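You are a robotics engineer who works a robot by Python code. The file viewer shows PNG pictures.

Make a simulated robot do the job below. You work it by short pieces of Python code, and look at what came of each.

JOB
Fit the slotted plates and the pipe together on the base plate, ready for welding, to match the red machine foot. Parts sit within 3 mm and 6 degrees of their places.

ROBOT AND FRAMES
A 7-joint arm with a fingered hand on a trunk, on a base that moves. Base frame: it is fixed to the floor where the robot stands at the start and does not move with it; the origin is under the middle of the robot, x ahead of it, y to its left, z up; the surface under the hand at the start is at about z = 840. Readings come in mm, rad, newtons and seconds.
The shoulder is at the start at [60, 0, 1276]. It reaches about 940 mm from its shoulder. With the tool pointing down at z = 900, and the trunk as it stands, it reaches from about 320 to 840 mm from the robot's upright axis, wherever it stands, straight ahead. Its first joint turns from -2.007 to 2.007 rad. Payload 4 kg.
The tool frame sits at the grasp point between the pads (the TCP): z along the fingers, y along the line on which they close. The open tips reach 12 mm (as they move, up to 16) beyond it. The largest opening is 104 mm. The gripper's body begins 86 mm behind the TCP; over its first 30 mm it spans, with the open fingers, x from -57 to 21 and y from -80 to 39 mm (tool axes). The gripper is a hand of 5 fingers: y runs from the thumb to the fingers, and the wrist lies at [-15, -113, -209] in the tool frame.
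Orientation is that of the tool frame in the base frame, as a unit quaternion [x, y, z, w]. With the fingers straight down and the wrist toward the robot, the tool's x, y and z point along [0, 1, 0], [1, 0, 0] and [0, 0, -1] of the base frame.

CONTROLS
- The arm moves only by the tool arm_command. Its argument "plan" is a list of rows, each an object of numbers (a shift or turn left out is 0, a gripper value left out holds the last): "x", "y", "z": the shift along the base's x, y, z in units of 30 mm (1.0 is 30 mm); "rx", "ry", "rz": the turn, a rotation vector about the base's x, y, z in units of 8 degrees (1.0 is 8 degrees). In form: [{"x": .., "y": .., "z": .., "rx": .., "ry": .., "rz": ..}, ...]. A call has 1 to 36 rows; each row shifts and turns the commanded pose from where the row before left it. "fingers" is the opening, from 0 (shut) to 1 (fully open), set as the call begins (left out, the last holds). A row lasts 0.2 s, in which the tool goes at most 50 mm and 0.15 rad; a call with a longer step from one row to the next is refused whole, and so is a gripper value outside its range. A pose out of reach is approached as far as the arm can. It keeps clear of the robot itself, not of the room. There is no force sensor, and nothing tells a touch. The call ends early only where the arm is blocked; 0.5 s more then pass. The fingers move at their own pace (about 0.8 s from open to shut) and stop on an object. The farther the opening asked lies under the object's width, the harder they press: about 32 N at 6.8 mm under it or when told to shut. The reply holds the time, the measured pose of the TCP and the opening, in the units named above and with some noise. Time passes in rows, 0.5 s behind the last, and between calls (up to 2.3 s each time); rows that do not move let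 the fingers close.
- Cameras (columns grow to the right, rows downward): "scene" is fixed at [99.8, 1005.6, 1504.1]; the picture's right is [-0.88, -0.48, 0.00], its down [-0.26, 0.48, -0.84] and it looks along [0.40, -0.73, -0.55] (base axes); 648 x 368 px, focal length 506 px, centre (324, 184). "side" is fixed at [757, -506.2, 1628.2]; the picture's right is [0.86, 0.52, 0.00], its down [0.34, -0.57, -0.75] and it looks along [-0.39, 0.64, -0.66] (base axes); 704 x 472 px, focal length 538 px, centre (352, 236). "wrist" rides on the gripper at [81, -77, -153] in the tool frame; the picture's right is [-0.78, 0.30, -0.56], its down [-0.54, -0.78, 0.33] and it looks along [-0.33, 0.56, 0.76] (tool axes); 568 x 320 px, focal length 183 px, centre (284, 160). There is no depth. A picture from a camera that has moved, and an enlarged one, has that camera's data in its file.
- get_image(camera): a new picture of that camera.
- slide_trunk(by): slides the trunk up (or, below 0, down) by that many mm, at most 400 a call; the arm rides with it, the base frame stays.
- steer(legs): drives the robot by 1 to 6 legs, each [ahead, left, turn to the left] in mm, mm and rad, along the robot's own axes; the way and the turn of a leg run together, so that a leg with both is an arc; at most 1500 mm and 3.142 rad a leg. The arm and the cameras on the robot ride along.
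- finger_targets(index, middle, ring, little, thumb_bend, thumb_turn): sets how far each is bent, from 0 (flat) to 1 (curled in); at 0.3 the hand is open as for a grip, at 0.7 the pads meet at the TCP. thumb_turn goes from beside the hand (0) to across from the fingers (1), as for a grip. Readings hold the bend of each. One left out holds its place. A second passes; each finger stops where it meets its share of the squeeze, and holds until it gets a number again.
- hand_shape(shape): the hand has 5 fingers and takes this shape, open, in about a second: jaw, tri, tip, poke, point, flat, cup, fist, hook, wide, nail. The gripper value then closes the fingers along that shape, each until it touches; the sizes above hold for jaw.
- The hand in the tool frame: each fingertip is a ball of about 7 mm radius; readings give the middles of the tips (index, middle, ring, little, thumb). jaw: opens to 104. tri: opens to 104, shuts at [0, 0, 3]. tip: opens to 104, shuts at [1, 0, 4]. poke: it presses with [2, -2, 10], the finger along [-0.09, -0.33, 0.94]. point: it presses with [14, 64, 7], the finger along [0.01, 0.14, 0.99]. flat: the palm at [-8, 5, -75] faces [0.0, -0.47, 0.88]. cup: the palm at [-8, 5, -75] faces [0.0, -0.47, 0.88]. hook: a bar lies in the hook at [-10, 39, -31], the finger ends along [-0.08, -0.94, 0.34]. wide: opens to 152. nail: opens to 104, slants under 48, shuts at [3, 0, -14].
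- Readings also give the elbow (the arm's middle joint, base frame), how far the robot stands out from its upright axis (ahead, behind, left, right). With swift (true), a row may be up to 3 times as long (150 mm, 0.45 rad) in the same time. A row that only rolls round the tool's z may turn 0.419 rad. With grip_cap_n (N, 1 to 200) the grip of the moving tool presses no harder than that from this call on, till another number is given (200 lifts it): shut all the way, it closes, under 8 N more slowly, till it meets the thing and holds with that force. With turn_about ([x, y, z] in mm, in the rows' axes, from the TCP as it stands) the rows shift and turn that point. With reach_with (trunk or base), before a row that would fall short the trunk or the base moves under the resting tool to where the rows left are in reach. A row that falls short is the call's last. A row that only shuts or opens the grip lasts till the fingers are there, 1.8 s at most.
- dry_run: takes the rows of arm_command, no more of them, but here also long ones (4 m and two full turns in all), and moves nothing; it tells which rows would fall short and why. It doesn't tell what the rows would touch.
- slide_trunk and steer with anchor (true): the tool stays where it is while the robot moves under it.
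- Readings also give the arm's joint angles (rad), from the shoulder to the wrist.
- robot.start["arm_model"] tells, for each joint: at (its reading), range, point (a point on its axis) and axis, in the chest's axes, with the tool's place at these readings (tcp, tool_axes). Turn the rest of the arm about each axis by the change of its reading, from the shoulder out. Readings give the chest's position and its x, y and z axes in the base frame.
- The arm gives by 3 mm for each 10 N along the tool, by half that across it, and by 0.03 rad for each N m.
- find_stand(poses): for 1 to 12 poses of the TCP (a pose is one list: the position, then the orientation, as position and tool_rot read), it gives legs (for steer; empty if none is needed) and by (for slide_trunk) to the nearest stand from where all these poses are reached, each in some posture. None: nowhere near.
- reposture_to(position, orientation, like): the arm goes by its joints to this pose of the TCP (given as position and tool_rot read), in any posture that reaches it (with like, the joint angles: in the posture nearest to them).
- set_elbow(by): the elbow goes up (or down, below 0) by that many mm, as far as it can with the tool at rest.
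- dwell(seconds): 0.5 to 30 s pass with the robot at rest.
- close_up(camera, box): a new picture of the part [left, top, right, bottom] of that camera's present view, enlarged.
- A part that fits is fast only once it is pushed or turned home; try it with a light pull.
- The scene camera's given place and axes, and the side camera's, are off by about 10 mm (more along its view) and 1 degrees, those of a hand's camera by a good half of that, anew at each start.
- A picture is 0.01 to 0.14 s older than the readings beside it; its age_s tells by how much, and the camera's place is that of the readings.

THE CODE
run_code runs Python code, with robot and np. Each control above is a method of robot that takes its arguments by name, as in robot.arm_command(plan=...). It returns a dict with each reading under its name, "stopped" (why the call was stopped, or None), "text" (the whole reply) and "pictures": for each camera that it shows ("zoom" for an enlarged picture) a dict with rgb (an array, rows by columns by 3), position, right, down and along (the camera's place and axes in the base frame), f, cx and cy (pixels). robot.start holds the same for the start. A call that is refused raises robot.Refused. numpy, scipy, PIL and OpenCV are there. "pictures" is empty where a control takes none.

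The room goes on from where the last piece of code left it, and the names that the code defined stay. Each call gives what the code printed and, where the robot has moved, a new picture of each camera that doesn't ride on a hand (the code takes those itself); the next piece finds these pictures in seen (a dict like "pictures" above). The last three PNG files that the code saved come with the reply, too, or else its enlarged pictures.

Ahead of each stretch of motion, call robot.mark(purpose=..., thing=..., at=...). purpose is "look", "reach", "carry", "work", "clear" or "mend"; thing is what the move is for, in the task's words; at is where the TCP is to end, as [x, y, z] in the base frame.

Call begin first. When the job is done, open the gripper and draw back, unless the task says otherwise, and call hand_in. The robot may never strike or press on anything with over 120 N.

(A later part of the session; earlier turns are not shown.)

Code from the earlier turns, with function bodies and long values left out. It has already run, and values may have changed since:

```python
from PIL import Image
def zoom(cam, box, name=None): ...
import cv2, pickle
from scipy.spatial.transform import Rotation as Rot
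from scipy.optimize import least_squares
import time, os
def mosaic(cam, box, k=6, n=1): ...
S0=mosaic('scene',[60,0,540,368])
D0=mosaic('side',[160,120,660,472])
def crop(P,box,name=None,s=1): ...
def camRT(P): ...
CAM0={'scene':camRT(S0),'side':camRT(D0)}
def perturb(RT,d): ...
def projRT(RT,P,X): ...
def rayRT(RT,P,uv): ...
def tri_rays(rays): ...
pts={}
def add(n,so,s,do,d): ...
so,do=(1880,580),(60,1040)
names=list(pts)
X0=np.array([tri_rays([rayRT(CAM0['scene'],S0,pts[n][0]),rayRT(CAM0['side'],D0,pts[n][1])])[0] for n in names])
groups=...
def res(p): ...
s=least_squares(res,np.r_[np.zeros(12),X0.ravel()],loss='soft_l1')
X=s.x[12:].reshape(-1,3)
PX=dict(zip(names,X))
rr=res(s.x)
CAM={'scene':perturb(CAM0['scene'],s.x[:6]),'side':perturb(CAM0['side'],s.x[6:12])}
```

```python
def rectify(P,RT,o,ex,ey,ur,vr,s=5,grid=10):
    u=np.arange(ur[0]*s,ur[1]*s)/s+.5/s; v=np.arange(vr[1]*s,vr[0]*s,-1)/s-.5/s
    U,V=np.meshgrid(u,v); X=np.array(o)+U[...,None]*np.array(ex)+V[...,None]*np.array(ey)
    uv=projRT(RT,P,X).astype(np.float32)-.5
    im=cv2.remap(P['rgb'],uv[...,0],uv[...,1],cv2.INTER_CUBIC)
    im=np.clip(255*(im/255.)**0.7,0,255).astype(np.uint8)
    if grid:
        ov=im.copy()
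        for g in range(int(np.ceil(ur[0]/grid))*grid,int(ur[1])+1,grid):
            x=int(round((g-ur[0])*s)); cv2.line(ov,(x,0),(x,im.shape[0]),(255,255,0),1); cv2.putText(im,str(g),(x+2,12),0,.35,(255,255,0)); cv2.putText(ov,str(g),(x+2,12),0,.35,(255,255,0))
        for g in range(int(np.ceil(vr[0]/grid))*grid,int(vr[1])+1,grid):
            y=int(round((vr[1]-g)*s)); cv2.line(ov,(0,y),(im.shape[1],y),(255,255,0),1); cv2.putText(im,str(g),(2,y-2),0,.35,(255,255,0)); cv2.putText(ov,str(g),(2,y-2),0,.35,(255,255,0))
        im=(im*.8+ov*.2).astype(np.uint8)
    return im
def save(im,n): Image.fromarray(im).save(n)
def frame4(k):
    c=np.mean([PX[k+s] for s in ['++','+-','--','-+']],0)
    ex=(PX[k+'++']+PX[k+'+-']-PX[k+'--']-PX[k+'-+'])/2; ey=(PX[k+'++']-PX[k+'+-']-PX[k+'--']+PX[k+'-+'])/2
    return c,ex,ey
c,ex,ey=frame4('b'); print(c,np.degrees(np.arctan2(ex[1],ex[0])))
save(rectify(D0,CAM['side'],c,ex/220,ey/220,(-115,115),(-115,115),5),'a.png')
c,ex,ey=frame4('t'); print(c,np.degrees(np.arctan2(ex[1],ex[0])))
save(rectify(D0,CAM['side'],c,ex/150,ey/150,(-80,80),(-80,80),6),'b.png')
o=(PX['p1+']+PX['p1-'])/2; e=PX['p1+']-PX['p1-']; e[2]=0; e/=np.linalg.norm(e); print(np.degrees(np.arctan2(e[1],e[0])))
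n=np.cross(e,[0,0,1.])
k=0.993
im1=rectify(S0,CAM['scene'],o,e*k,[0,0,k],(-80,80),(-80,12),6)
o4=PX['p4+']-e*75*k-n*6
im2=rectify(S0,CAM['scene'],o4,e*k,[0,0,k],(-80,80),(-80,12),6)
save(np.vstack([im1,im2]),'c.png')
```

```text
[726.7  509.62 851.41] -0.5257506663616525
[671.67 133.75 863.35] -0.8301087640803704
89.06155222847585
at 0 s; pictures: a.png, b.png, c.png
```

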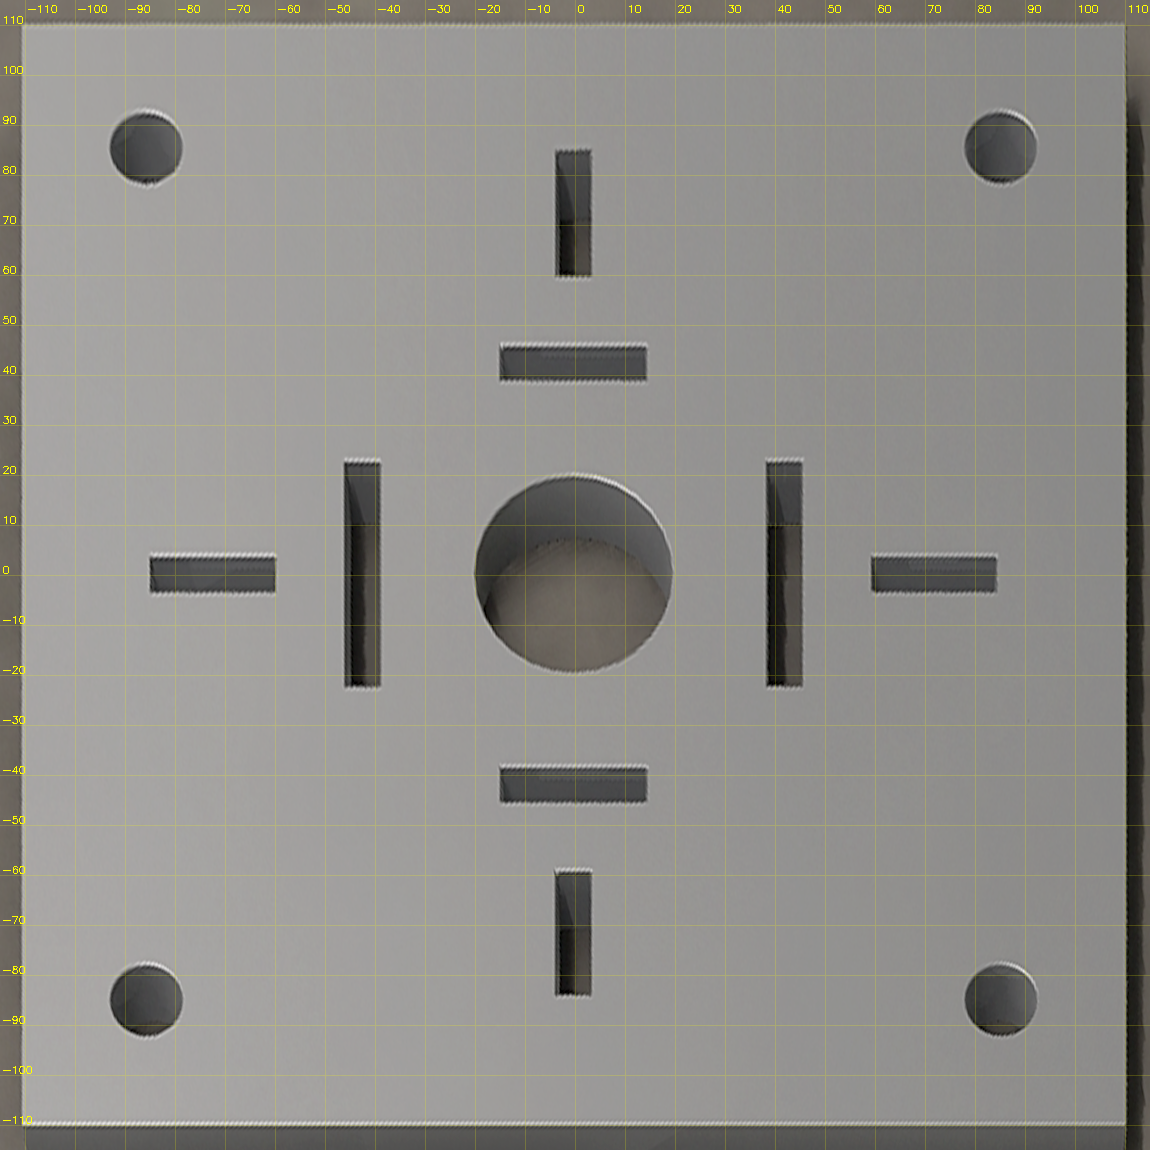

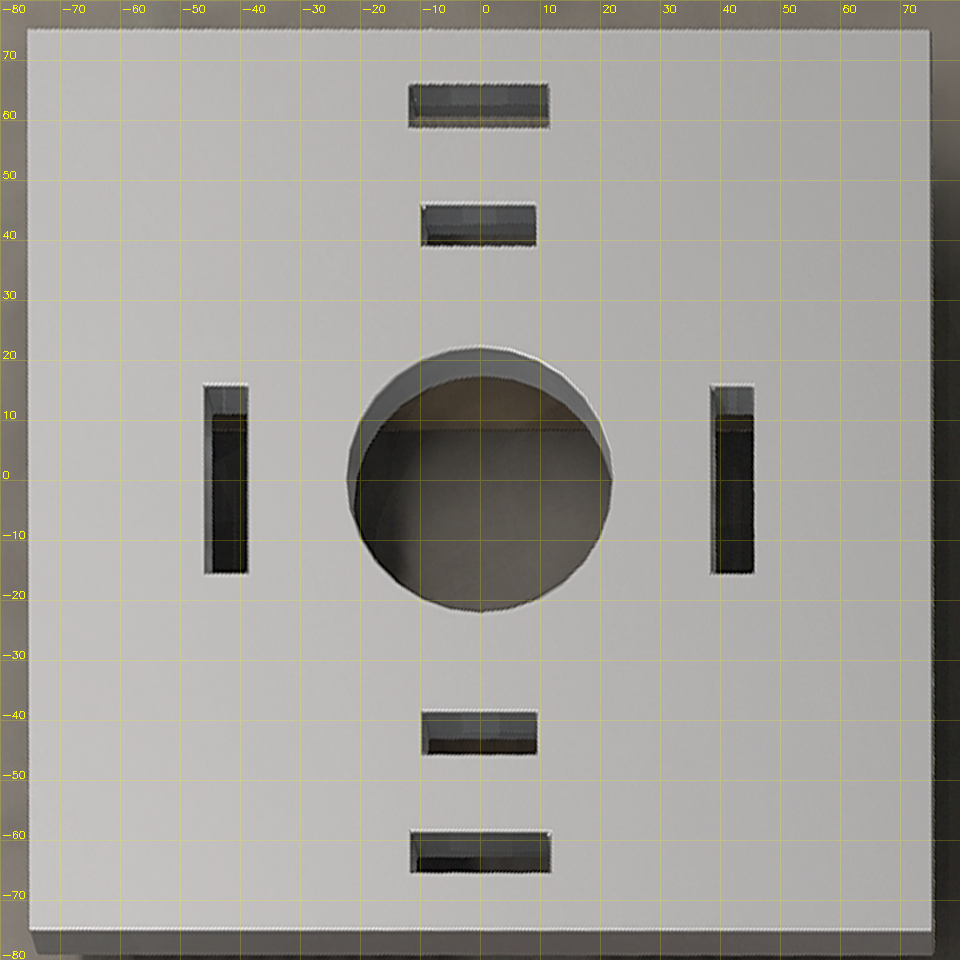

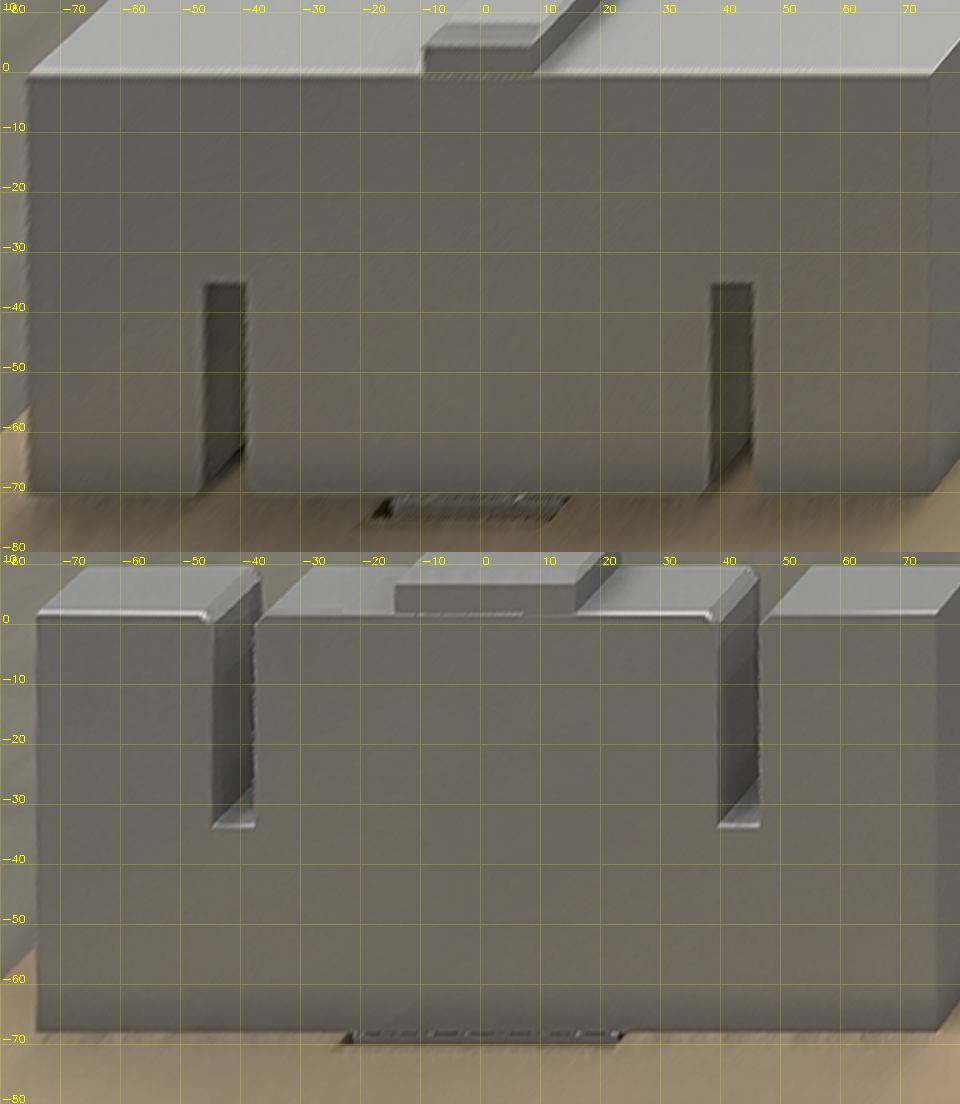

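```python
def onplane(P,RT,uv,z):
    o,d=rayRT(RT,P,uv); return o+d*(z-o[2])/d[2]
do=np.array([60.5,1040.5])
G={}
for n,(a,b) in {'g1':((386,281),(499,166)),'g2':((573,388),(683,264)),'g3':((167,504),(297,373)),'g4':((361,624),(486,484)),'l1':((787,481),(863,387)),'l2':((583,731),(670,626))}.items():
    A=onplane(D0,CAM['side'],do+a,859.15);B=onplane(D0,CAM['side'],do+b,859.15); G[n]=(A,B); print(n,A,B,np.linalg.norm(A-B)/k,np.degrees(np.arctan2(*(B-A)[1::-1])))
ims=[]
for n in ['g3','l2']:
    A,B=G[n]; e=(B-A)/np.linalg.norm(B-A); nn=np.cross(e,[0,0,1.])
    o=B if n[0]=='g' else (A+B)/2
    ur=(-65,15) if n[0]=='g' else (-30,30)
    ims.append(np.vstack([rectify(D0,CAM['side'],o,e*k,[0,0,k],ur,(-8,72),7),rectify(S0,CAM['scene'],o-nn*6,e*k,[0,0,k],ur,(-8,72),7)]))
save(np.hstack(ims),'a.png')
save(rectify(D0,CAM['side'],PX['pipe'],[k,0,0],[0,k,0],(-30,30),(-30,30),10,5),'b.png')
crop(S0,[1330,440,2000,920],'c.png',2)
```

```text
g1 [ 281.25 -109.82  859.15] [282.27 -58.74 859.15] 51.45243488847908 88.8601342107568
g2 [ 351.31 -111.11  859.15] [351.9  -59.41 859.15] 52.06982385560783 89.34602478160986
g3 [ 279.49 -199.83  859.15] [ 280.82 -148.11  859.15] 52.1009134626169 88.5183149783795
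g4 [ 349.68 -200.63  859.15] [ 350.44 -149.02  859.15] 51.982679795337006 89.16084620421071
l1 [ 421.19 -104.72  859.15] [421.65 -67.77 859.15] 37.21600635831604 89.28176118879409
l2 [ 419.65 -194.67  859.15] [ 420.57 -158.14  859.15] 36.800387200224996 88.55127294063426
at 0 s; pictures: a.png, b.png, c.png
```

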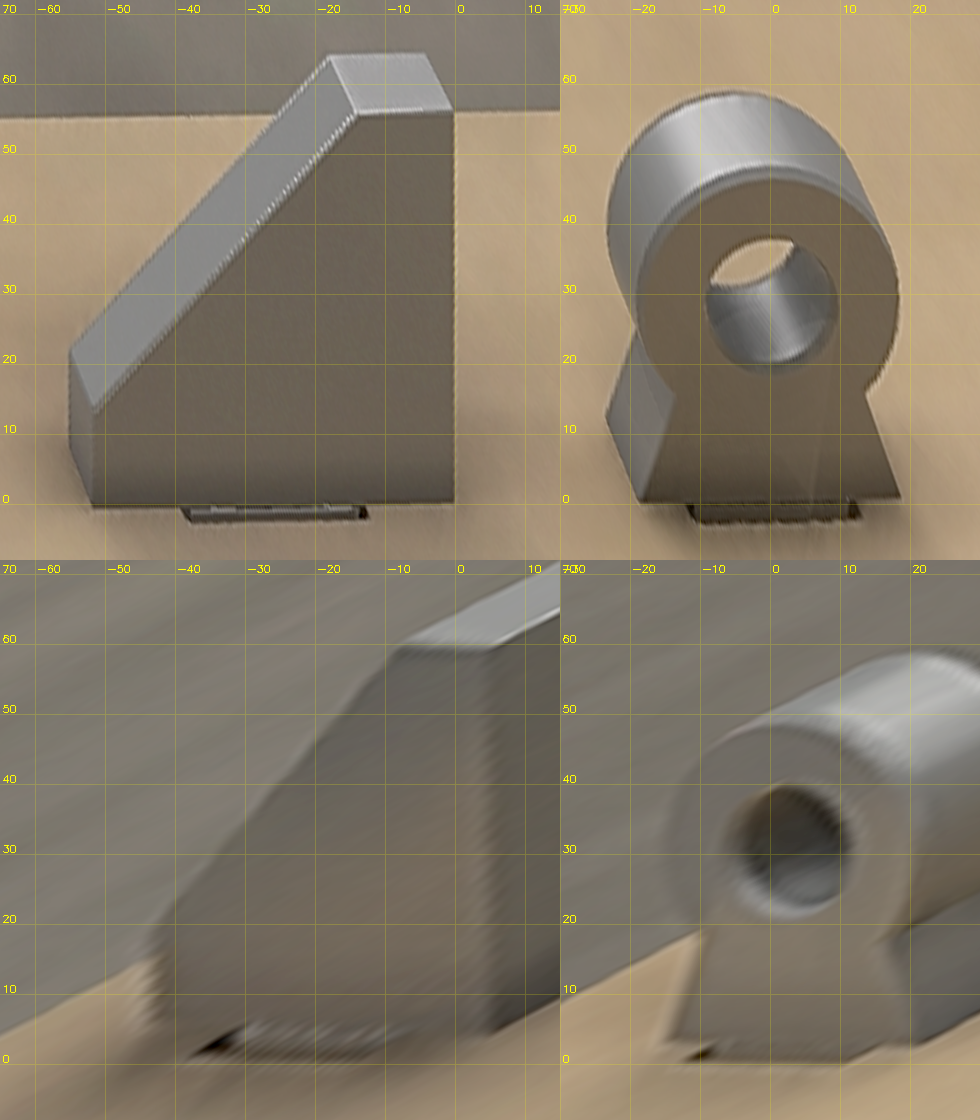

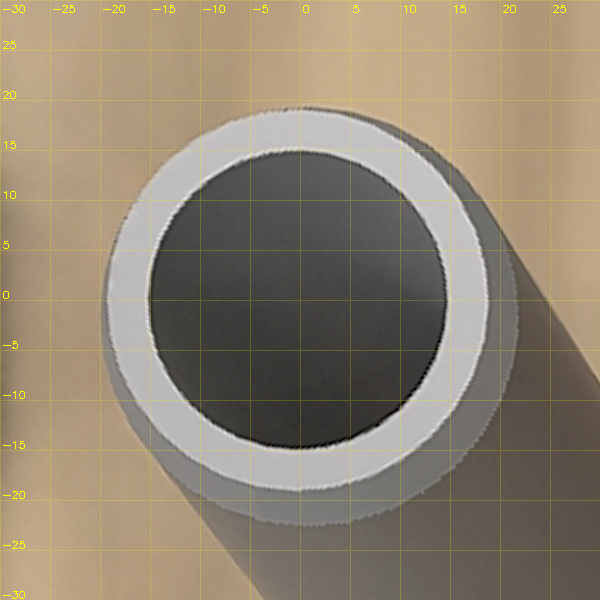

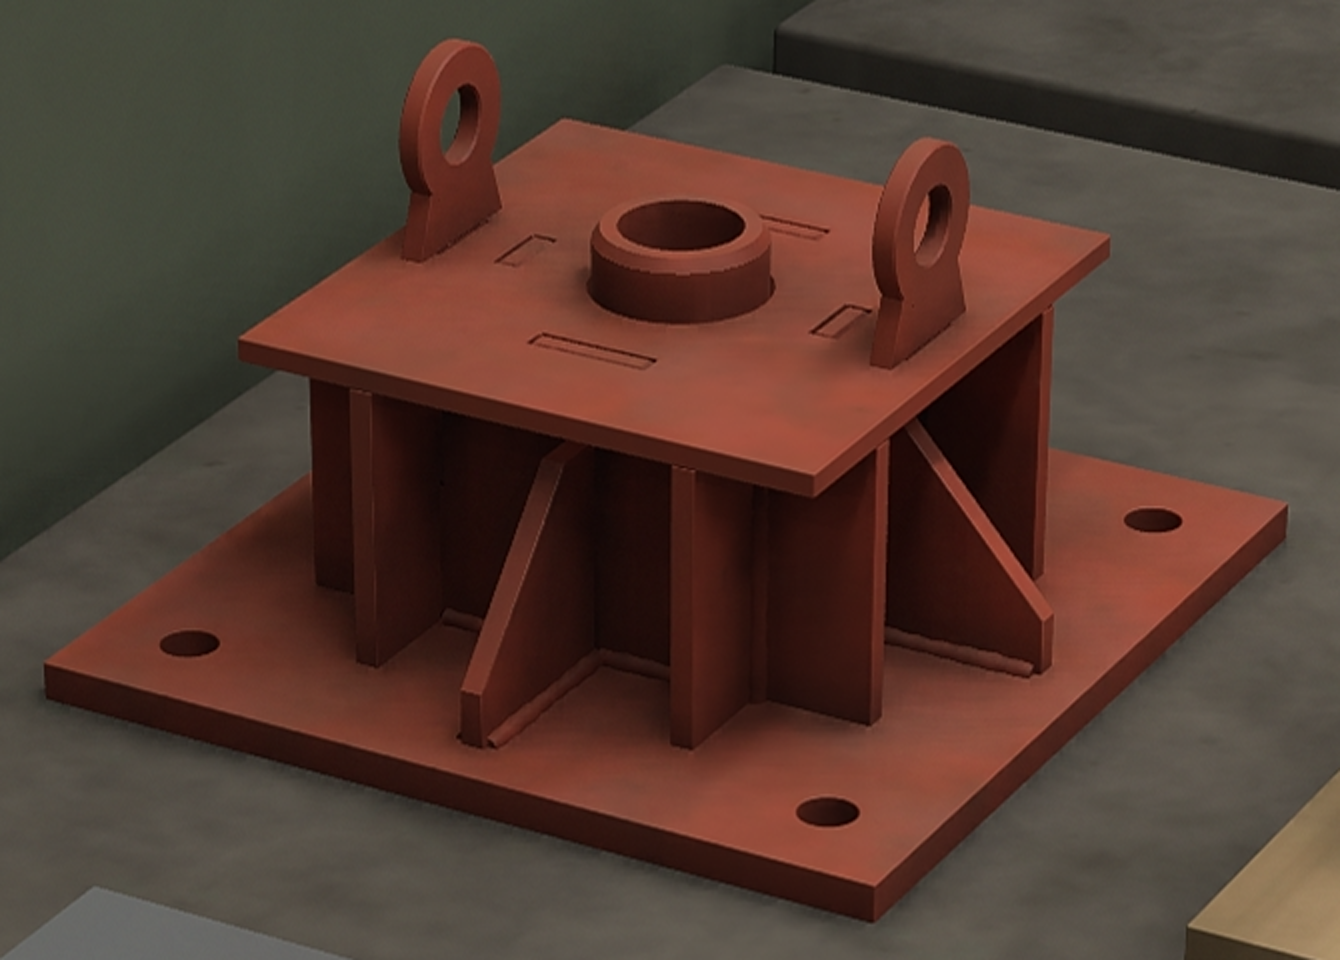

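```python
lib = r'''
import numpy as np, cv2
from scipy.spatial.transform import Rotation as Rot
from scipy.optimize import least_squares
from scipy.ndimage import map_coordinates, gaussian_filter1d
def circ(cx,cy,r,n=36): 
    a=np.arange(n)*2*np.pi/n; return np.c_[cx+r*np.cos(a),cy+r*np.sin(a)]
def rect(cx,cy,w,h): return np.array([[-1,-1],[1,-1],[1,1],[-1,1]])*np.array([w/2,h/2])+[cx,cy]
def mkT(R=np.eye(3),t=(0,0,0)):
    T=np.eye(4);T[:3,:3]=R;T[:3,3]=t;return T
def Tz(x,y,z,deg): return mkT(Rot.from_euler('z',deg,degrees=True).as_matrix(),(x,y,z))
def app(T,X): return np.asarray(X,float)@T[:3,:3].T+T[:3,3]
def inv(T): return mkT(T[:3,:3].T,-T[:3,:3].T@T[:3,3])
def dT(d): return mkT(Rot.from_rotvec(d[:3]).as_matrix(),d[3:6])
def logT(T): return np.r_[Rot.from_matrix(T[:3,:3]).as_rotvec(),T[:3,3]]
def show(T):
    e=Rot.from_matrix(T[:3,:3]).as_euler('xyz',degrees=True); return 'p=[%.2f %.2f %.2f] rx=%.2f ry=%.2f rz=%.2f'%(*T[:3,3],*e)
AV=np.array([[1,0,0],[0,0,1],[0,1,0]],float)  # (u,v,w)->(x,z,y)
class Prism:
    def __init__(s,polys,w0,w1,vert):
        s.polys=[np.array(p,float) for p in polys]; s.w0,s.w1=w0,w1; s.A=AV if vert else np.eye(3)
        s.E0=np.vstack(s.polys); s.E1=np.vstack([np.roll(p,-1,0) for p in s.polys])
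    def hit(s,X,C,eps=0.4):
        X=X@s.A; C=C@s.A; D=C-X; L=np.linalg.norm(D,axis=1); 
        dw=np.where(np.abs(D[:,2])<1e-9,1e-9,D[:,2])
        ta=(s.w0+.05-X[:,2])/dw; tb=(s.w1-.05-X[:,2])/dw
        t0=np.maximum(np.minimum(ta,tb),eps/L); t1=np.minimum(np.maximum(ta,tb),1)
        out=np.zeros(len(X),bool); a=X[:,:2]+D[:,:2]*t0[:,None]; b=X[:,:2]+D[:,:2]*t1[:,None]
        lo=s.E0.min(0);hi=s.E0.max(0)
        i=np.where((t1>t0)&(np.maximum(a,b)>lo).all(1)&(np.minimum(a,b)<hi).all(1))[0]
        if not len(i): return out
        a=a[i][:,None];b=b[i][:,None];p=s.E0[None];q=s.E1[None]
        cr=lambda u,v:u[...,0]*v[...,1]-u[...,1]*v[...,0]
        cross=((cr(b-a,p-a)*cr(b-a,q-a)<0)&(cr(q-p,a-p)*cr(q-p,b-p)<0)).any(1)
        dy=q[...,1]-p[...,1]; dy=np.where(dy==0,1e-12,dy)
        ins=(((p[...,1]>a[...,1])!=(q[...,1]>a[...,1]))&(a[...,0]<p[...,0]+(a[...,1]-p[...,1])*(q[...,0]-p[...,0])/dy)).sum(1)%2==1
        out[i]=cross|ins; return out
    def segs(s,C):
        C=C@s.A; out=[]
        for p in s.polys:
            q=np.roll(p,-1,0); d=q-p; d/=np.linalg.norm(d,axis=1)[:,None]; dp=np.roll(d,1,0)
            for w in (s.w0,s.w1):
                for a,b in zip(p,q): out.append((np.r_[a,w],np.r_[b,w]))
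            for a,d1,d0 in zip(p,d,dp):
                v=C[:2]-a; sil=(d1[0]*v[1]-d1[1]*v[0])*(d0[0]*v[1]-d0[1]*v[0])<0
                if d1@d0<0.9 or sil: out.append((np.r_[a,s.w0],np.r_[a,s.w1]))
        return [(a@s.A,b@s.A) for a,b in out]
def sym(half):
    h=np.array(half,float); return np.vstack([h,(h*[-1,1])[::-1]])
SW=7.2
def build(TD=9.,TL=5.5):
    M={}
    M['base']=[Prism([rect(0,0,220,220),circ(0,0,19.6)]+[circ(a*85.5,b*85.5,7,20) for a in(-1,1) for b in(-1,1)]+[r for a in(-1,1) for r in (rect(a*42,0,SW,45.2),rect(0,a*42,29.2,SW),rect(a*72,0,25.2,SW),rect(0,a*72,SW,25.2))],-10,0,False)]
    M['top']=[Prism([rect(0,0,150,150),circ(0,0,22)]+[r for a in(-1,1) for r in (rect(a*42,0,SW,31.2),rect(0,a*42,19.2,SW),rect(0,a*62,23.2,SW))],-6,0,False)]
    c=1.5
    M['A']=[Prism([sym([(22,-TD+c),(22,0),(75,0),(75,70),(45.6+c,70),(45.6,70-c),(45.6,34.6),(38.4,34.6),(38.4,70-c),(38.4-c,70),(15,70),(15,74.5)])],-3,3,True)]
    M['B']=[Prism([sym([(14,-TD+c),(14,0),(38.4-c,0),(38.4,c),(38.4,35.4),(45.6,35.4),(45.6,c),(45.6+c,0),(75,0),(75,70),(9,70),(9,74.5)])],-3,3,True)]
    M['G']=[Prism([[(12,-TD+c),(12,0),(26,0),(26,56),(12,56),(-26,14),(-26,0),(-12,0),(-12,-TD+c)]],-3,3,True)]
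    a=np.radians(np.arange(-42,90,12)); ring=np.c_[18.6*np.cos(a),28.3+18.6*np.sin(a)]
    M['L']=[Prism([sym([(11,-TL+c),(11,0),(18.5,0)]+list(ring)),circ(0,28.3,9.5,24)],-3,3,True)]
    M['P']=[Prism([circ(0,0,21,72)],0,90,False),Prism([circ(0,0,19,72),circ(0,0,15,72)],90.01,92,False),Prism([circ(0,0,19,72)],-TD+c,-0.01,False)]
    M['R']=[Prism([rect(0,0,290,180)],-18,0,False)]
    M['r']=[Prism([rect(0,0,290,180)],-18,0,False)]
    M['rbase']=[Prism([rect(0,0,220,220)]+[circ(a*85.5,b*85.5,7,20) for a in(-1,1) for b in(-1,1)],-10,0,False),Prism([rect(0,0,150,150)],70,76,False)]+[Prism([rect(a*42,0,6,150)],0.01,69.99,False) for a in(-1,1)]+[Prism([rect(0,a*42,150,6)],0.01,69.99,False) for a in(-1,1)]
    return M
def proj(Tc,P,X):
    Xc=app(inv(Tc),X); return np.stack([P['f']*Xc[...,0]/Xc[...,2]+P['cx'],P['f']*Xc[...,1]/Xc[...,2]+P['cy']],-1)
def camT(P):
    R=np.array([P['right'],P['down'],P['along']],float).T; U,_,Vt=np.linalg.svd(R); return mkT(U@Vt,P['position'])
def cap_hit(X,C,caps):
    out=np.zeros(len(X),bool); D=C-X; L=np.linalg.norm(D,axis=1); D=D/L[:,None]
    for c,r in caps:
        v=c-X; t=np.clip((v*D).sum(1),0,L); out|=np.linalg.norm(v-D*t[:,None],axis=1)<r
    return out
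def samples(M,objs,name,Tc,P,step=2.0,caps=()):
    kind,T=objs[name]; C=Tc[:3,3]; Cl=app(inv(T),C); Xs=[];Ds=[];Is=[];k=0
    for pr in M[kind]:
        for a,b in pr.segs(Cl):
            L=np.linalg.norm(b-a); n=max(1,int(L/step)); k+=1
            t=(np.arange(n)+.5)/n
            if L>5: t=t[(t*L>.9)&((1-t)*L>.9)]
            Xs.append(a+(b-a)*t[:,None]); Ds.append(np.tile((b-a)/L,(len(t),1))); Is.append(np.full(len(t),k))
    X=np.vstack(Xs);D=np.vstack(Ds);I=np.concatenate(Is);W=app(T,X)
    uv=proj(Tc,P,W);H,Wd=P['rgb'].shape[:2]
    ok=(app(inv(Tc),W)[:,2]>20)&(uv[:,0]>8)&(uv[:,1]>8)&(uv[:,0]<Wd-8)&(uv[:,1]<H-8)
    X,D,I,W=X[ok],D[ok],I[ok],W[ok]
    vis=np.ones(len(X),bool)
    for n2,(k2,T2) in objs.items():
        Ti=inv(T2); Xl=app(Ti,W); Cl=app(Ti,C)
        for pr in M[k2]: vis&=~pr.hit(Xl,Cl)
    if len(caps): vis&=~cap_hit(W,C,caps)
    return X[vis],D[vis],I[vis]
def prep(P):
    if 'g' not in P:
        im=P['rgb'].astype(np.float32); P['g']=cv2.GaussianBlur(np.sqrt(im+4)*16,(0,0),0.7)
    return P['g']
def measure(P,Tc,T,X,D,rng,thr=1.2):
    g=prep(P); W=app(T,X); uv=proj(Tc,P,W); t=proj(Tc,P,W+D@T[:3,:3].T*.1)-uv; t/=np.linalg.norm(t,axis=1)[:,None]+1e-12
    n=np.c_[-t[:,1],t[:,0]]; s=np.arange(-rng-2,rng+2.01,.5); prof=0
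    for a in (-2,-1,0,1,2):
        q=(uv[:,None]+n[:,None]*s[None,:,None]+t[:,None]*a-.5).astype(np.float32)
        prof=prof+cv2.remap(g,q[...,0],q[...,1],cv2.INTER_LINEAR,borderMode=cv2.BORDER_REPLICATE)/5
    gr=np.linalg.norm(gaussian_filter1d(prof,1.6,axis=1,order=1),axis=2)*2/np.sqrt(3)
    pk=np.zeros_like(gr,bool); pk[:,1:-1]=(gr[:,1:-1]>=gr[:,:-2])&(gr[:,1:-1]>gr[:,2:])
    sc=np.where(pk&(np.abs(s)<=rng),np.sqrt(gr)*np.exp(-.5*(s/(rng*.7))**2),0)
    j=np.clip(sc.argmax(1),1,len(s)-2); i=np.arange(len(j)); a,b,c=gr[i,j-1],gr[i,j],gr[i,j+1]
    off=s[j]+.25*(a-c)/np.minimum(a-2*b+c,-1e-6); ok=(sc[i,j]>0)&(b>thr)
    return uv+n*off[:,None],n,ok,b
def overlay(M,objs,names,Tc,P,s=1,box=None,caps=(),step=1.5,pad=40):
    im=np.clip(255*(P['rgb']/255.)**0.75,0,255).astype(np.uint8); U=[]
    for n in names:
        X,D,I=samples(M,objs,n,Tc,P,step,caps)
        if len(X): U.append(proj(Tc,P,app(objs[n][1],X)))
    U=np.vstack(U) if U else np.zeros((1,2))
    if box is None: box=[max(0,U[:,0].min()-pad),max(0,U[:,1].min()-pad),U[:,0].max()+pad,U[:,1].max()+pad]
    x0,y0,x1,y1=[int(v) for v in box]; im=cv2.resize(im[y0:y1,x0:x1],None,fx=s,fy=s,interpolation=cv2.INTER_CUBIC if s>=1 else cv2.INTER_AREA)
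    for u,v in (U-[x0,y0])*s-.5: cv2.circle(im,(int(u*16),int(v*16)),12,(0,255,0),-1,cv2.LINE_AA,4)
    return im
def edgefit(M,p0,model,views,prior=None,rngs=(8,4,2.5,2),step=2.0,verbose=True,scale=None):
    # model(p)->(objs,[Tc per view]); views: list of dict(P,names,caps,w)
    p=np.array(p0,float); N=len(p)
    for rng in rngs:
        objs,Tcs=model(p); obs=[]
        for vi,v in enumerate(views):
            for n in v['names']:
                X,D,I=samples(M,objs,n,Tcs[vi],v['P'],step,v.get('caps',()))
                if len(X)<3: continue
                q,nn,ok,b=measure(v['P'],Tcs[vi],objs[n][1],X,D,rng*v.get('rs',1))
                if ok.sum()<3: continue
                I=I[ok]; cnt=np.bincount(I)[I]
                obs.append((vi,n,X[ok],q[ok],nn[ok],v.get('w',1)*np.minimum(b[ok]/4,1)/np.sqrt(1+cnt/12.)))
        def raw(p):
            objs,Tcs=model(p)
            return np.concatenate([((proj(Tcs[vi],views[vi]['P'],app(objs[n][1],X))-q)*nn).sum(1) for vi,n,X,q,nn,w in obs])
        w0=np.concatenate([o[5] for o in obs])
        for it in range(6):
            r=raw(p); pr=prior(p) if prior else np.zeros(0)
            if it in (0,3):
                J=np.zeros((len(r),N));Jp=np.zeros((len(pr),N))
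                for k in range(N):
                    d=np.zeros(N);d[k]=1e-5; J[:,k]=(raw(p+d)-r)/1e-5
                    if prior: Jp[:,k]=(prior(p+d)-pr)/1e-5
            c=max(0.7,rng*(.5 if it<2 else .25)); w=w0/np.sqrt(1+(r/c)**2)/0.7
            A=np.vstack([J*w[:,None],Jp]); H=A.T@A+1e-9*np.eye(N); p=p-np.linalg.solve(H,A.T@np.r_[r*w,pr])
    r=raw(p); k=0; st=[]
    for vi,n,X,q,nn,w in obs:
        rr=r[k:k+len(X)];k+=len(X); st.append('%d:%s n%d %.2f'%(vi,n,len(X),np.median(np.abs(rr))))
    if verbose: print(' | '.join(st))
    return p,np.linalg.inv(H)
'''
open('lib.py','w').write(lib); exec(lib)
M=build()
# rescale about the middle so that the base plate is 220
ctr=np.array([500,200,1000.]); sc=lambda X: ctr+(np.array(X)-ctr)/k
TC={c:mkT(CAM[c][0].T,sc(CAM[c][1])) for c in CAM}
zt=sc(PX['b++'])[2]-10
objs={}
c,ex,ey=frame4('b'); objs['base']=('base',Tz(*sc(c),-.53))
c,ex,ey=frame4('t'); objs['top']=('top',Tz(*sc(c),-.83))
objs['R']=('R',Tz(*sc((PX['R++']+PX['R--'])/2),-.9)); objs['r']=('r',Tz(*sc((PX['r++']+PX['r--'])/2),-.9))
c=sc(PX['rb-+']); objs['rbase']=('rbase',Tz(*c,-.9)@Tz(110,-110,0,0))
for n,kd,x in [('B1','B',-105),('A1','A',-35),('B2','B',35),('A2','A',105)]: objs[n]=(kd,objs['R'][1]@Tz(x,0,0,90))
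for n,kd,x,y in [('g1','G',-110,45),('g2','G',-40,45),('g3','G',-110,-45),('g4','G',-40,-45),('l1','L',30,45),('l2','L',30,-45)]: objs[n]=(kd,objs['r'][1]@Tz(x,y,0,90))
objs['P']=('P',Tz(*sc(PX['pipe']),0)@Tz(0,0,-92,0))
print(show(inv(objs['r'][1])@objs['P'][1]))
for n in G: print(n,app(inv(objs['r'][1]),sc((G[n][0]+G[n][1])/2)))
print(app(inv(objs['R'][1]),sc([PX[n] for n in ['R++','p4+','p1+','p1-']])),app(inv(objs['r'][1]),sc(PX['r++'])))
save(overlay(M,objs,list(objs),TC['side'],D0,s=.5),'a.png')
save(overlay(M,objs,list(objs),TC['scene'],S0,s=.5),'b.png')
```

```text
p=[105.46 -0.11 0.55] rx=0.00 ry=0.00 rz=0.90
g1 [-108.29   45.59   -0.01]
g2 [-37.95  45.71  -0.01]
g3 [-108.49  -44.75   -0.01]
g4 [-38.08 -44.5   -0.01]
l1 [32.37 45.82 -0.01]
l2 [ 32.47 -44.98  -0.01]
[[ 145.2    90.17    0.07]
 [ 107.96   75.52   70.39]
 [-107.91   74.82   70.53]
 [-108.01  -75.37   70.44]] [145.24  89.9    0.09]
at 0 s; pictures: a.png, b.png
```

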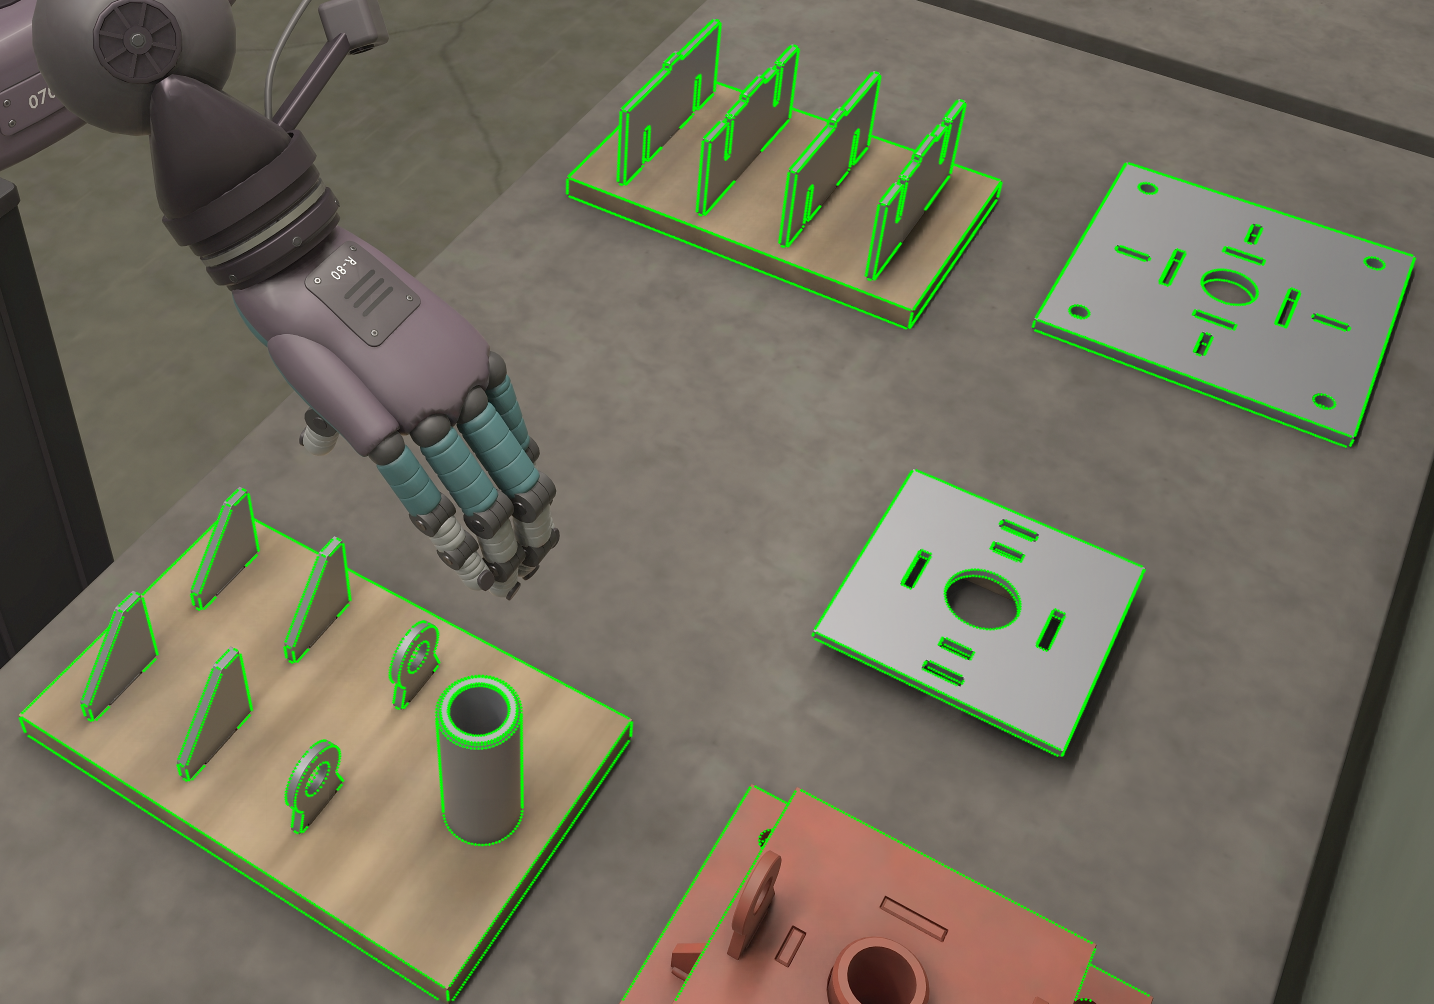

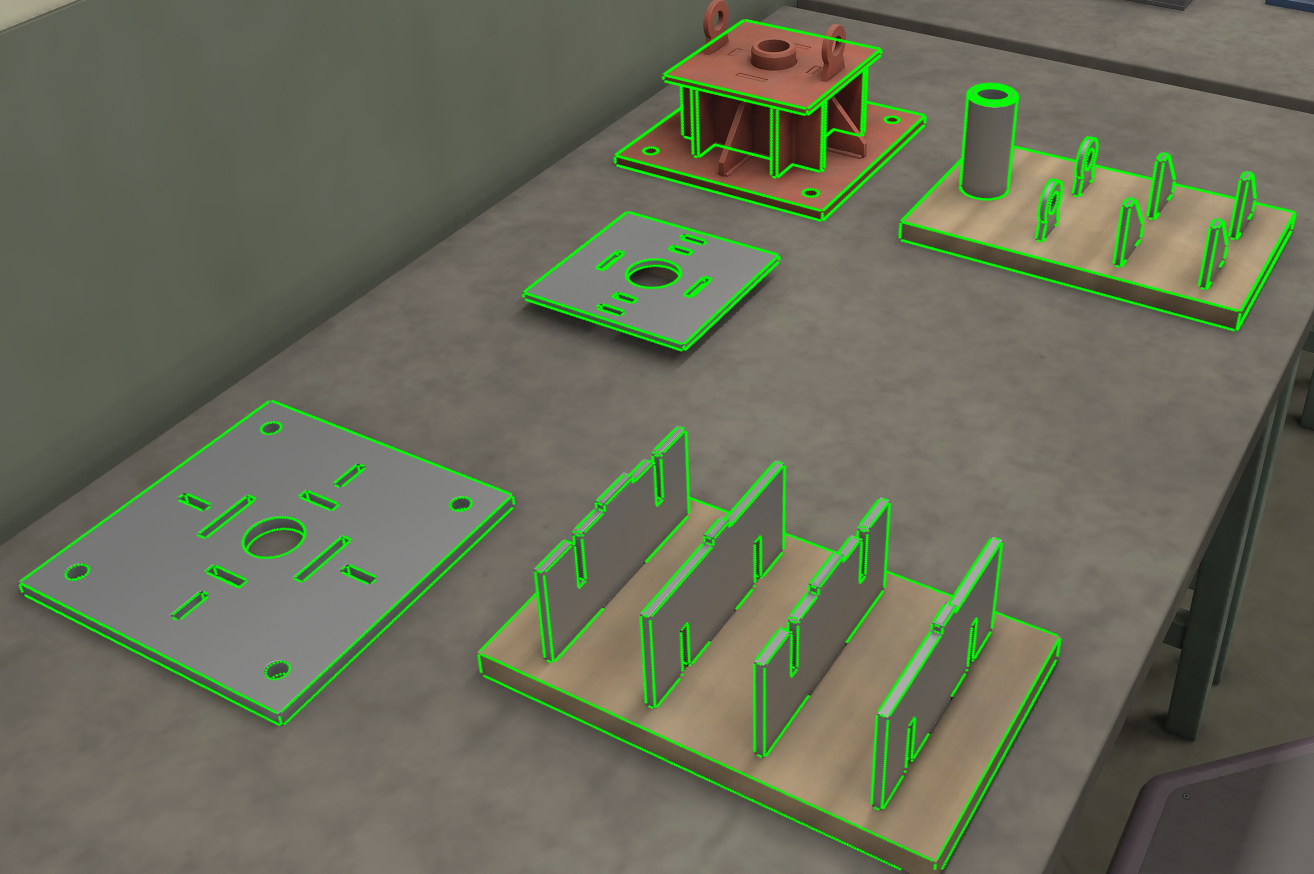

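```python
names=list(objs); o0=dict(objs)
zoff={n:{'base':10,'rbase':10,'top':22}.get(n,18) for n in names}
print(zt)
def model(p):
    o={}
    for i,n in enumerate(names):
        q=p[14+3*i:17+3*i]; T=o0[n][1].copy(); T[2,3]=zt+p[12]+zoff[n]+(p[13] if n=='top' else 0)
        T=T@mkT(Rot.from_rotvec([0,0,q[2]]).as_matrix(),(q[0],q[1],0)); o[n]=(o0[n][0],T)
    return o,[TC['scene']@dT(p[:6]),TC['side']@dT(p[6:12])]
Tn={'scene':camT(S0),'side':camT(D0)}
def prior(p):
    r=[]
    for c,d in (('scene',p[:6]),('side',p[6:12])):
        e=logT(inv(Tn[c])@TC[c]@dT(d)); r+=[e[:3]/.012,e[3:]/[7,7,12]]
    r.append(p[14:]*np.tile([.1,.1,5],len(names)))
    return np.concatenate(r)
t=time.time()
p,Cv=edgefit(M,np.zeros(14+3*len(names)),model,[dict(P=S0,names=names),dict(P=D0,names=names)],prior,rngs=(6,4,2.5,2))
print(time.time()-t,p[12:14])
objs,(TC['scene'],TC['side'])=model(p)
for c in TC: e=logT(inv(Tn[c])@TC[c]); print(c,np.degrees(e[:3]),e[3:])
for n in names: print(n,show(objs[n][1]), '   in rack:',show(inv(objs['R' if n[0] in 'AB' else 'r'][1])@objs[n][1]) if n not in('base','top','R','r','rbase') else '')
L=[robot.get_image(camera='wrist')['pictures']['wrist'] for _ in range(5)]
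for l in L: print(l['position'],np.round(l['along'],4).tolist())
W0=mosaic('wrist',[70,10,340,320],k=4)
save(overlay(M,objs,names,camT(W0),W0,box=[0,0,1080,1240]),'a.png')
```

```text
840.2073322139271
0:base n1102 0.34 | 0:top n726 0.32 | 0:R n583 0.29 | 0:r n662 0.22 | 0:rbase n1434 0.46 | 0:B1 n373 0.31 | 0:A1 n406 0.37 | 0:B2 n402 0.33 | 0:A2 n410 0.34 | 0:g1 n126 0.23 | 0:g2 n128 0.22 | 0:g3 n125 0.15 | 0:g4 n127 0.18 | 0:l1 n100 0.42 | 0:l2 n100 0.41 | 0:P n316 0.86 | 1:base n1079 0.30 | 1:top n779 0.42 | 1:R n607 0.41 | 1:r n682 0.17 | 1:rbase n264 0.46 | 1:B1 n405 0.20 | 1:A1 n396 0.25 | 1:B2 n394 0.37 | 1:A2 n389 0.33 | 1:g1 n137 0.33 | 1:g2 n138 0.43 | 1:g3 n137 0.32 | 1:g4 n138 0.47 | 1:l1 n102 0.43 | 1:l2 n103 0.42 | 1:P n352 0.29
7.851809024810791 [-0.31  0.12]
scene [-0.14 -0.9   0.18] [-1.62  2.6  -2.88]
side [-0.36  0.38 -0.28] [-2.61 -0.51 -5.56]
base p=[728.14 510.86 849.90] rx=0.00 ry=0.00 rz=-0.62    in rack: 
top p=[672.90 132.83 862.01] rx=0.00 ry=0.00 rz=-0.91    in rack: 
R p=[397.57 447.83 857.90] rx=0.00 ry=0.00 rz=-0.89    in rack: 
r p=[388.07 -133.21 857.90] rx=0.00 ry=0.00 rz=-0.92    in rack: 
rbase p=[715.68 -154.53 849.90] rx=0.00 ry=0.00 rz=-0.93    in rack: 
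B1 p=[292.42 449.38 857.90] rx=0.00 ry=0.00 rz=89.07    in rack: p=[-105.17 -0.09 0.00] rx=0.00 ry=0.00 rz=89.96
A1 p=[362.52 448.33 857.90] rx=0.00 ry=0.00 rz=89.07    in rack: p=[-35.06 -0.05 0.00] rx=0.00 ry=0.00 rz=89.96
B2 p=[432.69 447.16 857.90] rx=0.00 ry=0.00 rz=89.06    in rack: p=[35.12 -0.12 0.00] rx=0.00 ry=0.00 rz=89.95
A2 p=[502.78 446.13 857.90] rx=0.00 ry=0.00 rz=89.05    in rack: p=[105.22 -0.06 0.00] rx=0.00 ry=0.00 rz=89.95
g1 p=[278.62 -86.37 857.90] rx=0.00 ry=0.00 rz=89.26    in rack: p=[-110.20 45.07 0.00] rx=0.00 ry=0.00 rz=90.19
g2 p=[348.71 -87.47 857.90] rx=0.00 ry=0.00 rz=89.31    in rack: p=[-40.10 45.10 0.00] rx=0.00 ry=0.00 rz=90.23
g3 p=[277.11 -176.53 857.90] rx=0.00 ry=0.00 rz=89.28    in rack: p=[-110.25 -45.10 0.00] rx=0.00 ry=0.00 rz=90.21
g4 p=[347.19 -177.61 857.90] rx=0.00 ry=0.00 rz=89.25    in rack: p=[-40.16 -45.06 0.00] rx=0.00 ry=0.00 rz=90.18
l1 p=[418.83 -88.61 857.90] rx=0.00 ry=0.00 rz=89.26    in rack: p=[30.03 45.09 0.00] rx=0.00 ry=0.00 rz=90.18
l2 p=[417.36 -178.82 857.90] rx=0.00 ry=0.00 rz=89.16    in rack: p=[30.02 -45.14 0.00] rx=0.00 ry=0.00 rz=90.09
P p=[493.34 -135.16 857.90] rx=0.00 ry=0.00 rz=1.00    in rack: p=[105.28 -0.25 0.00] rx=0.00 ry=0.00 rz=1.92
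[ 381.8  -36.1 1229.6] [0.5535, -0.334, -0.7629]
[ 381.8  -36.1 1229.6] [0.5535, -0.334, -0.7629]
[ 381.8  -36.1 1229.6] [0.5535, -0.334, -0.7629]
[ 381.8  -36.1 1229.6] [0.5535, -0.334, -0.7629]
[ 381.8  -36.1 1229.6] [0.5535, -0.334, -0.7629]
at 0 s; pictures: a.png
```

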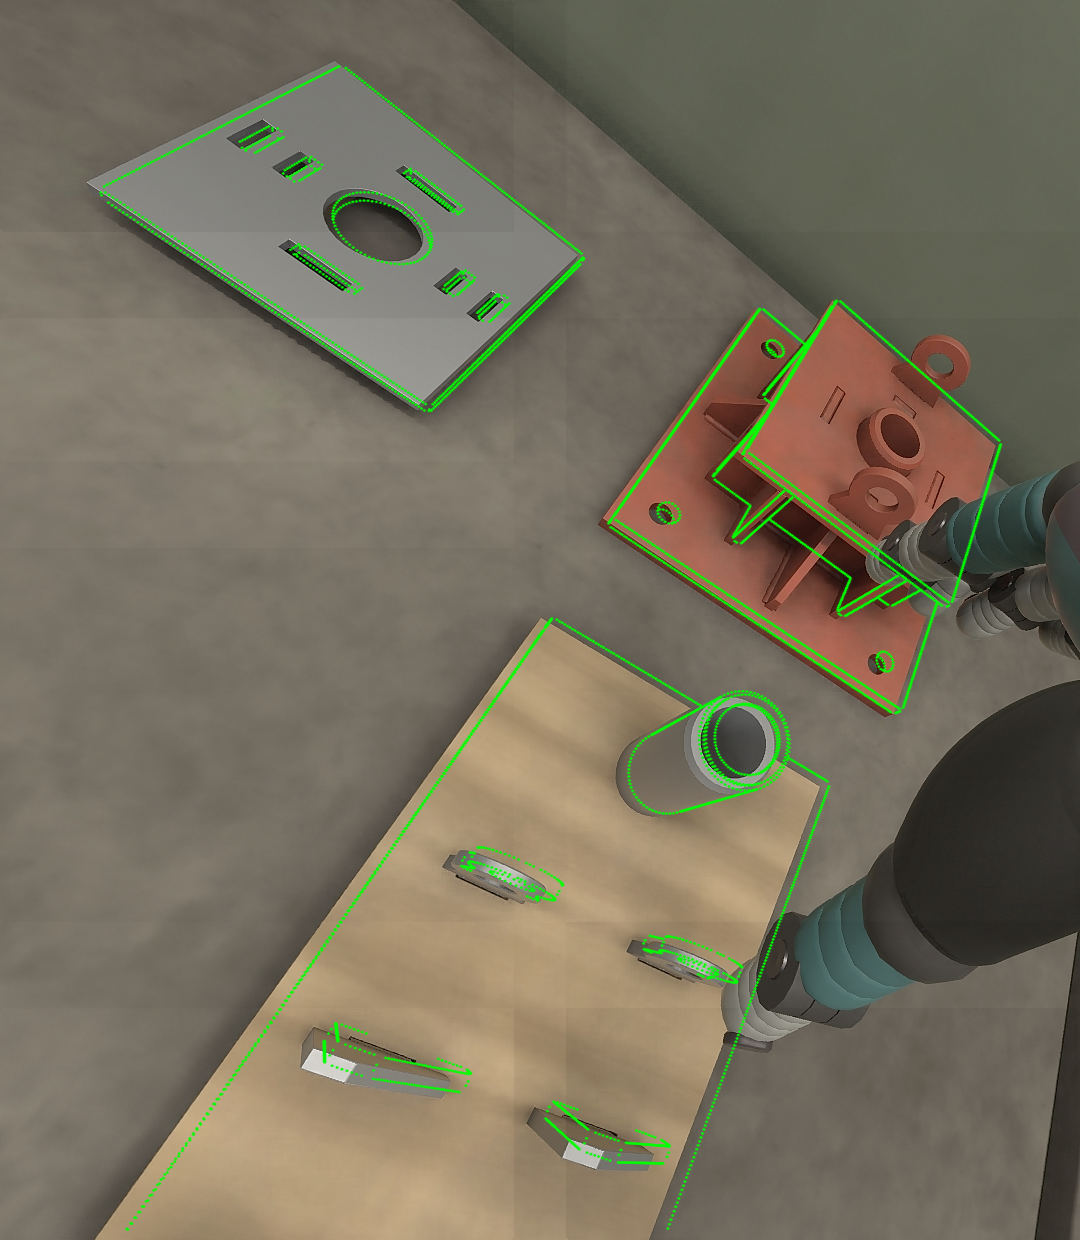

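```python
def poseT(r): return mkT(Rot.from_quat(r['tool_rot']).as_matrix(),r['position'])
def fitcam(P,Tc,names,objs_=None,rngs=(20,10,5,3,2),caps=()):
    o=objs_ or objs
    p,C=edgefit(M,np.zeros(6),lambda p:(o,[Tc@dT(p)]),[dict(P=P,names=names,caps=caps)],lambda p:p/np.r_[[.02]*3,[10]*3],rngs=rngs)
    return Tc@dT(p),C
Tw0,C=fitcam(W0,camT(W0),['top','r','rbase','P','g1','g2','g4','l1','l2'],rngs=(20,15,10,5,3,2))
e=logT(inv(camT(W0))@Tw0); print(np.degrees(e[:3]),e[3:],np.sqrt(np.diag(C))[3:])
T0=poseT(robot.start); print(robot.start['tool_rot'],robot.start['position'])
Xn=inv(T0)@camT(W0); print(Xn)
im=overlay(M,objs,names,Tw0,W0,box=[0,0,1080,1240])
def drawtips(im,P,Tc,Tt,tips,off=(0,0),s=1,col=(255,0,0)):
    for t in tips:
        X=app(Tt,t); u=(proj(Tc,P,X)-off)*s; r=7*P['f']/app(inv(Tc),X)[2]*s
        cv2.circle(im,(int(u[0]*4),int(u[1]*4)),int(r*4),col,1,cv2.LINE_AA,2)
    return im
tips=robot.start['fingertips']
drawtips(im,W0,camT(W0),T0,tips); drawtips(im,W0,Tw0,T0,tips,col=(0,255,255)); save(im[400:1240,500:],'a.png')
im=drawtips(S0['rgb'].copy(),S0,TC['scene'],T0,tips); im2=drawtips(D0['rgb'].copy(),D0,TC['side'],T0,tips)
save(cv2.resize(im[130:480,2000:2500],None,fx=2,fy=2),'b.png'); save(cv2.resize(im2[850:1350,600:1250],None,fx=2,fy=2),'c.png')
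```

```text
0:top n763 0.22 | 0:r n421 0.30 | 0:rbase n1268 0.24 | 0:P n394 0.41 | 0:g2 n159 0.72 | 0:g4 n158 0.76 | 0:l1 n93 0.42 | 0:l2 n94 0.31
[ 0.18  0.15 -0.46] [ 3.97 -0.29  2.21] [0.1  0.09 0.06]
[0.707, 0.707, -0.001, -0.001] [459.4, -116.1, 1076.2]
[[  -0.78   -0.54   -0.33   80.  ]
 [   0.3    -0.78    0.56  -78.03]
 [  -0.56    0.33    0.76 -153.18]
 [   0.      0.      0.      1.  ]]
at 0 s; pictures: a.png, b.png, c.png
```

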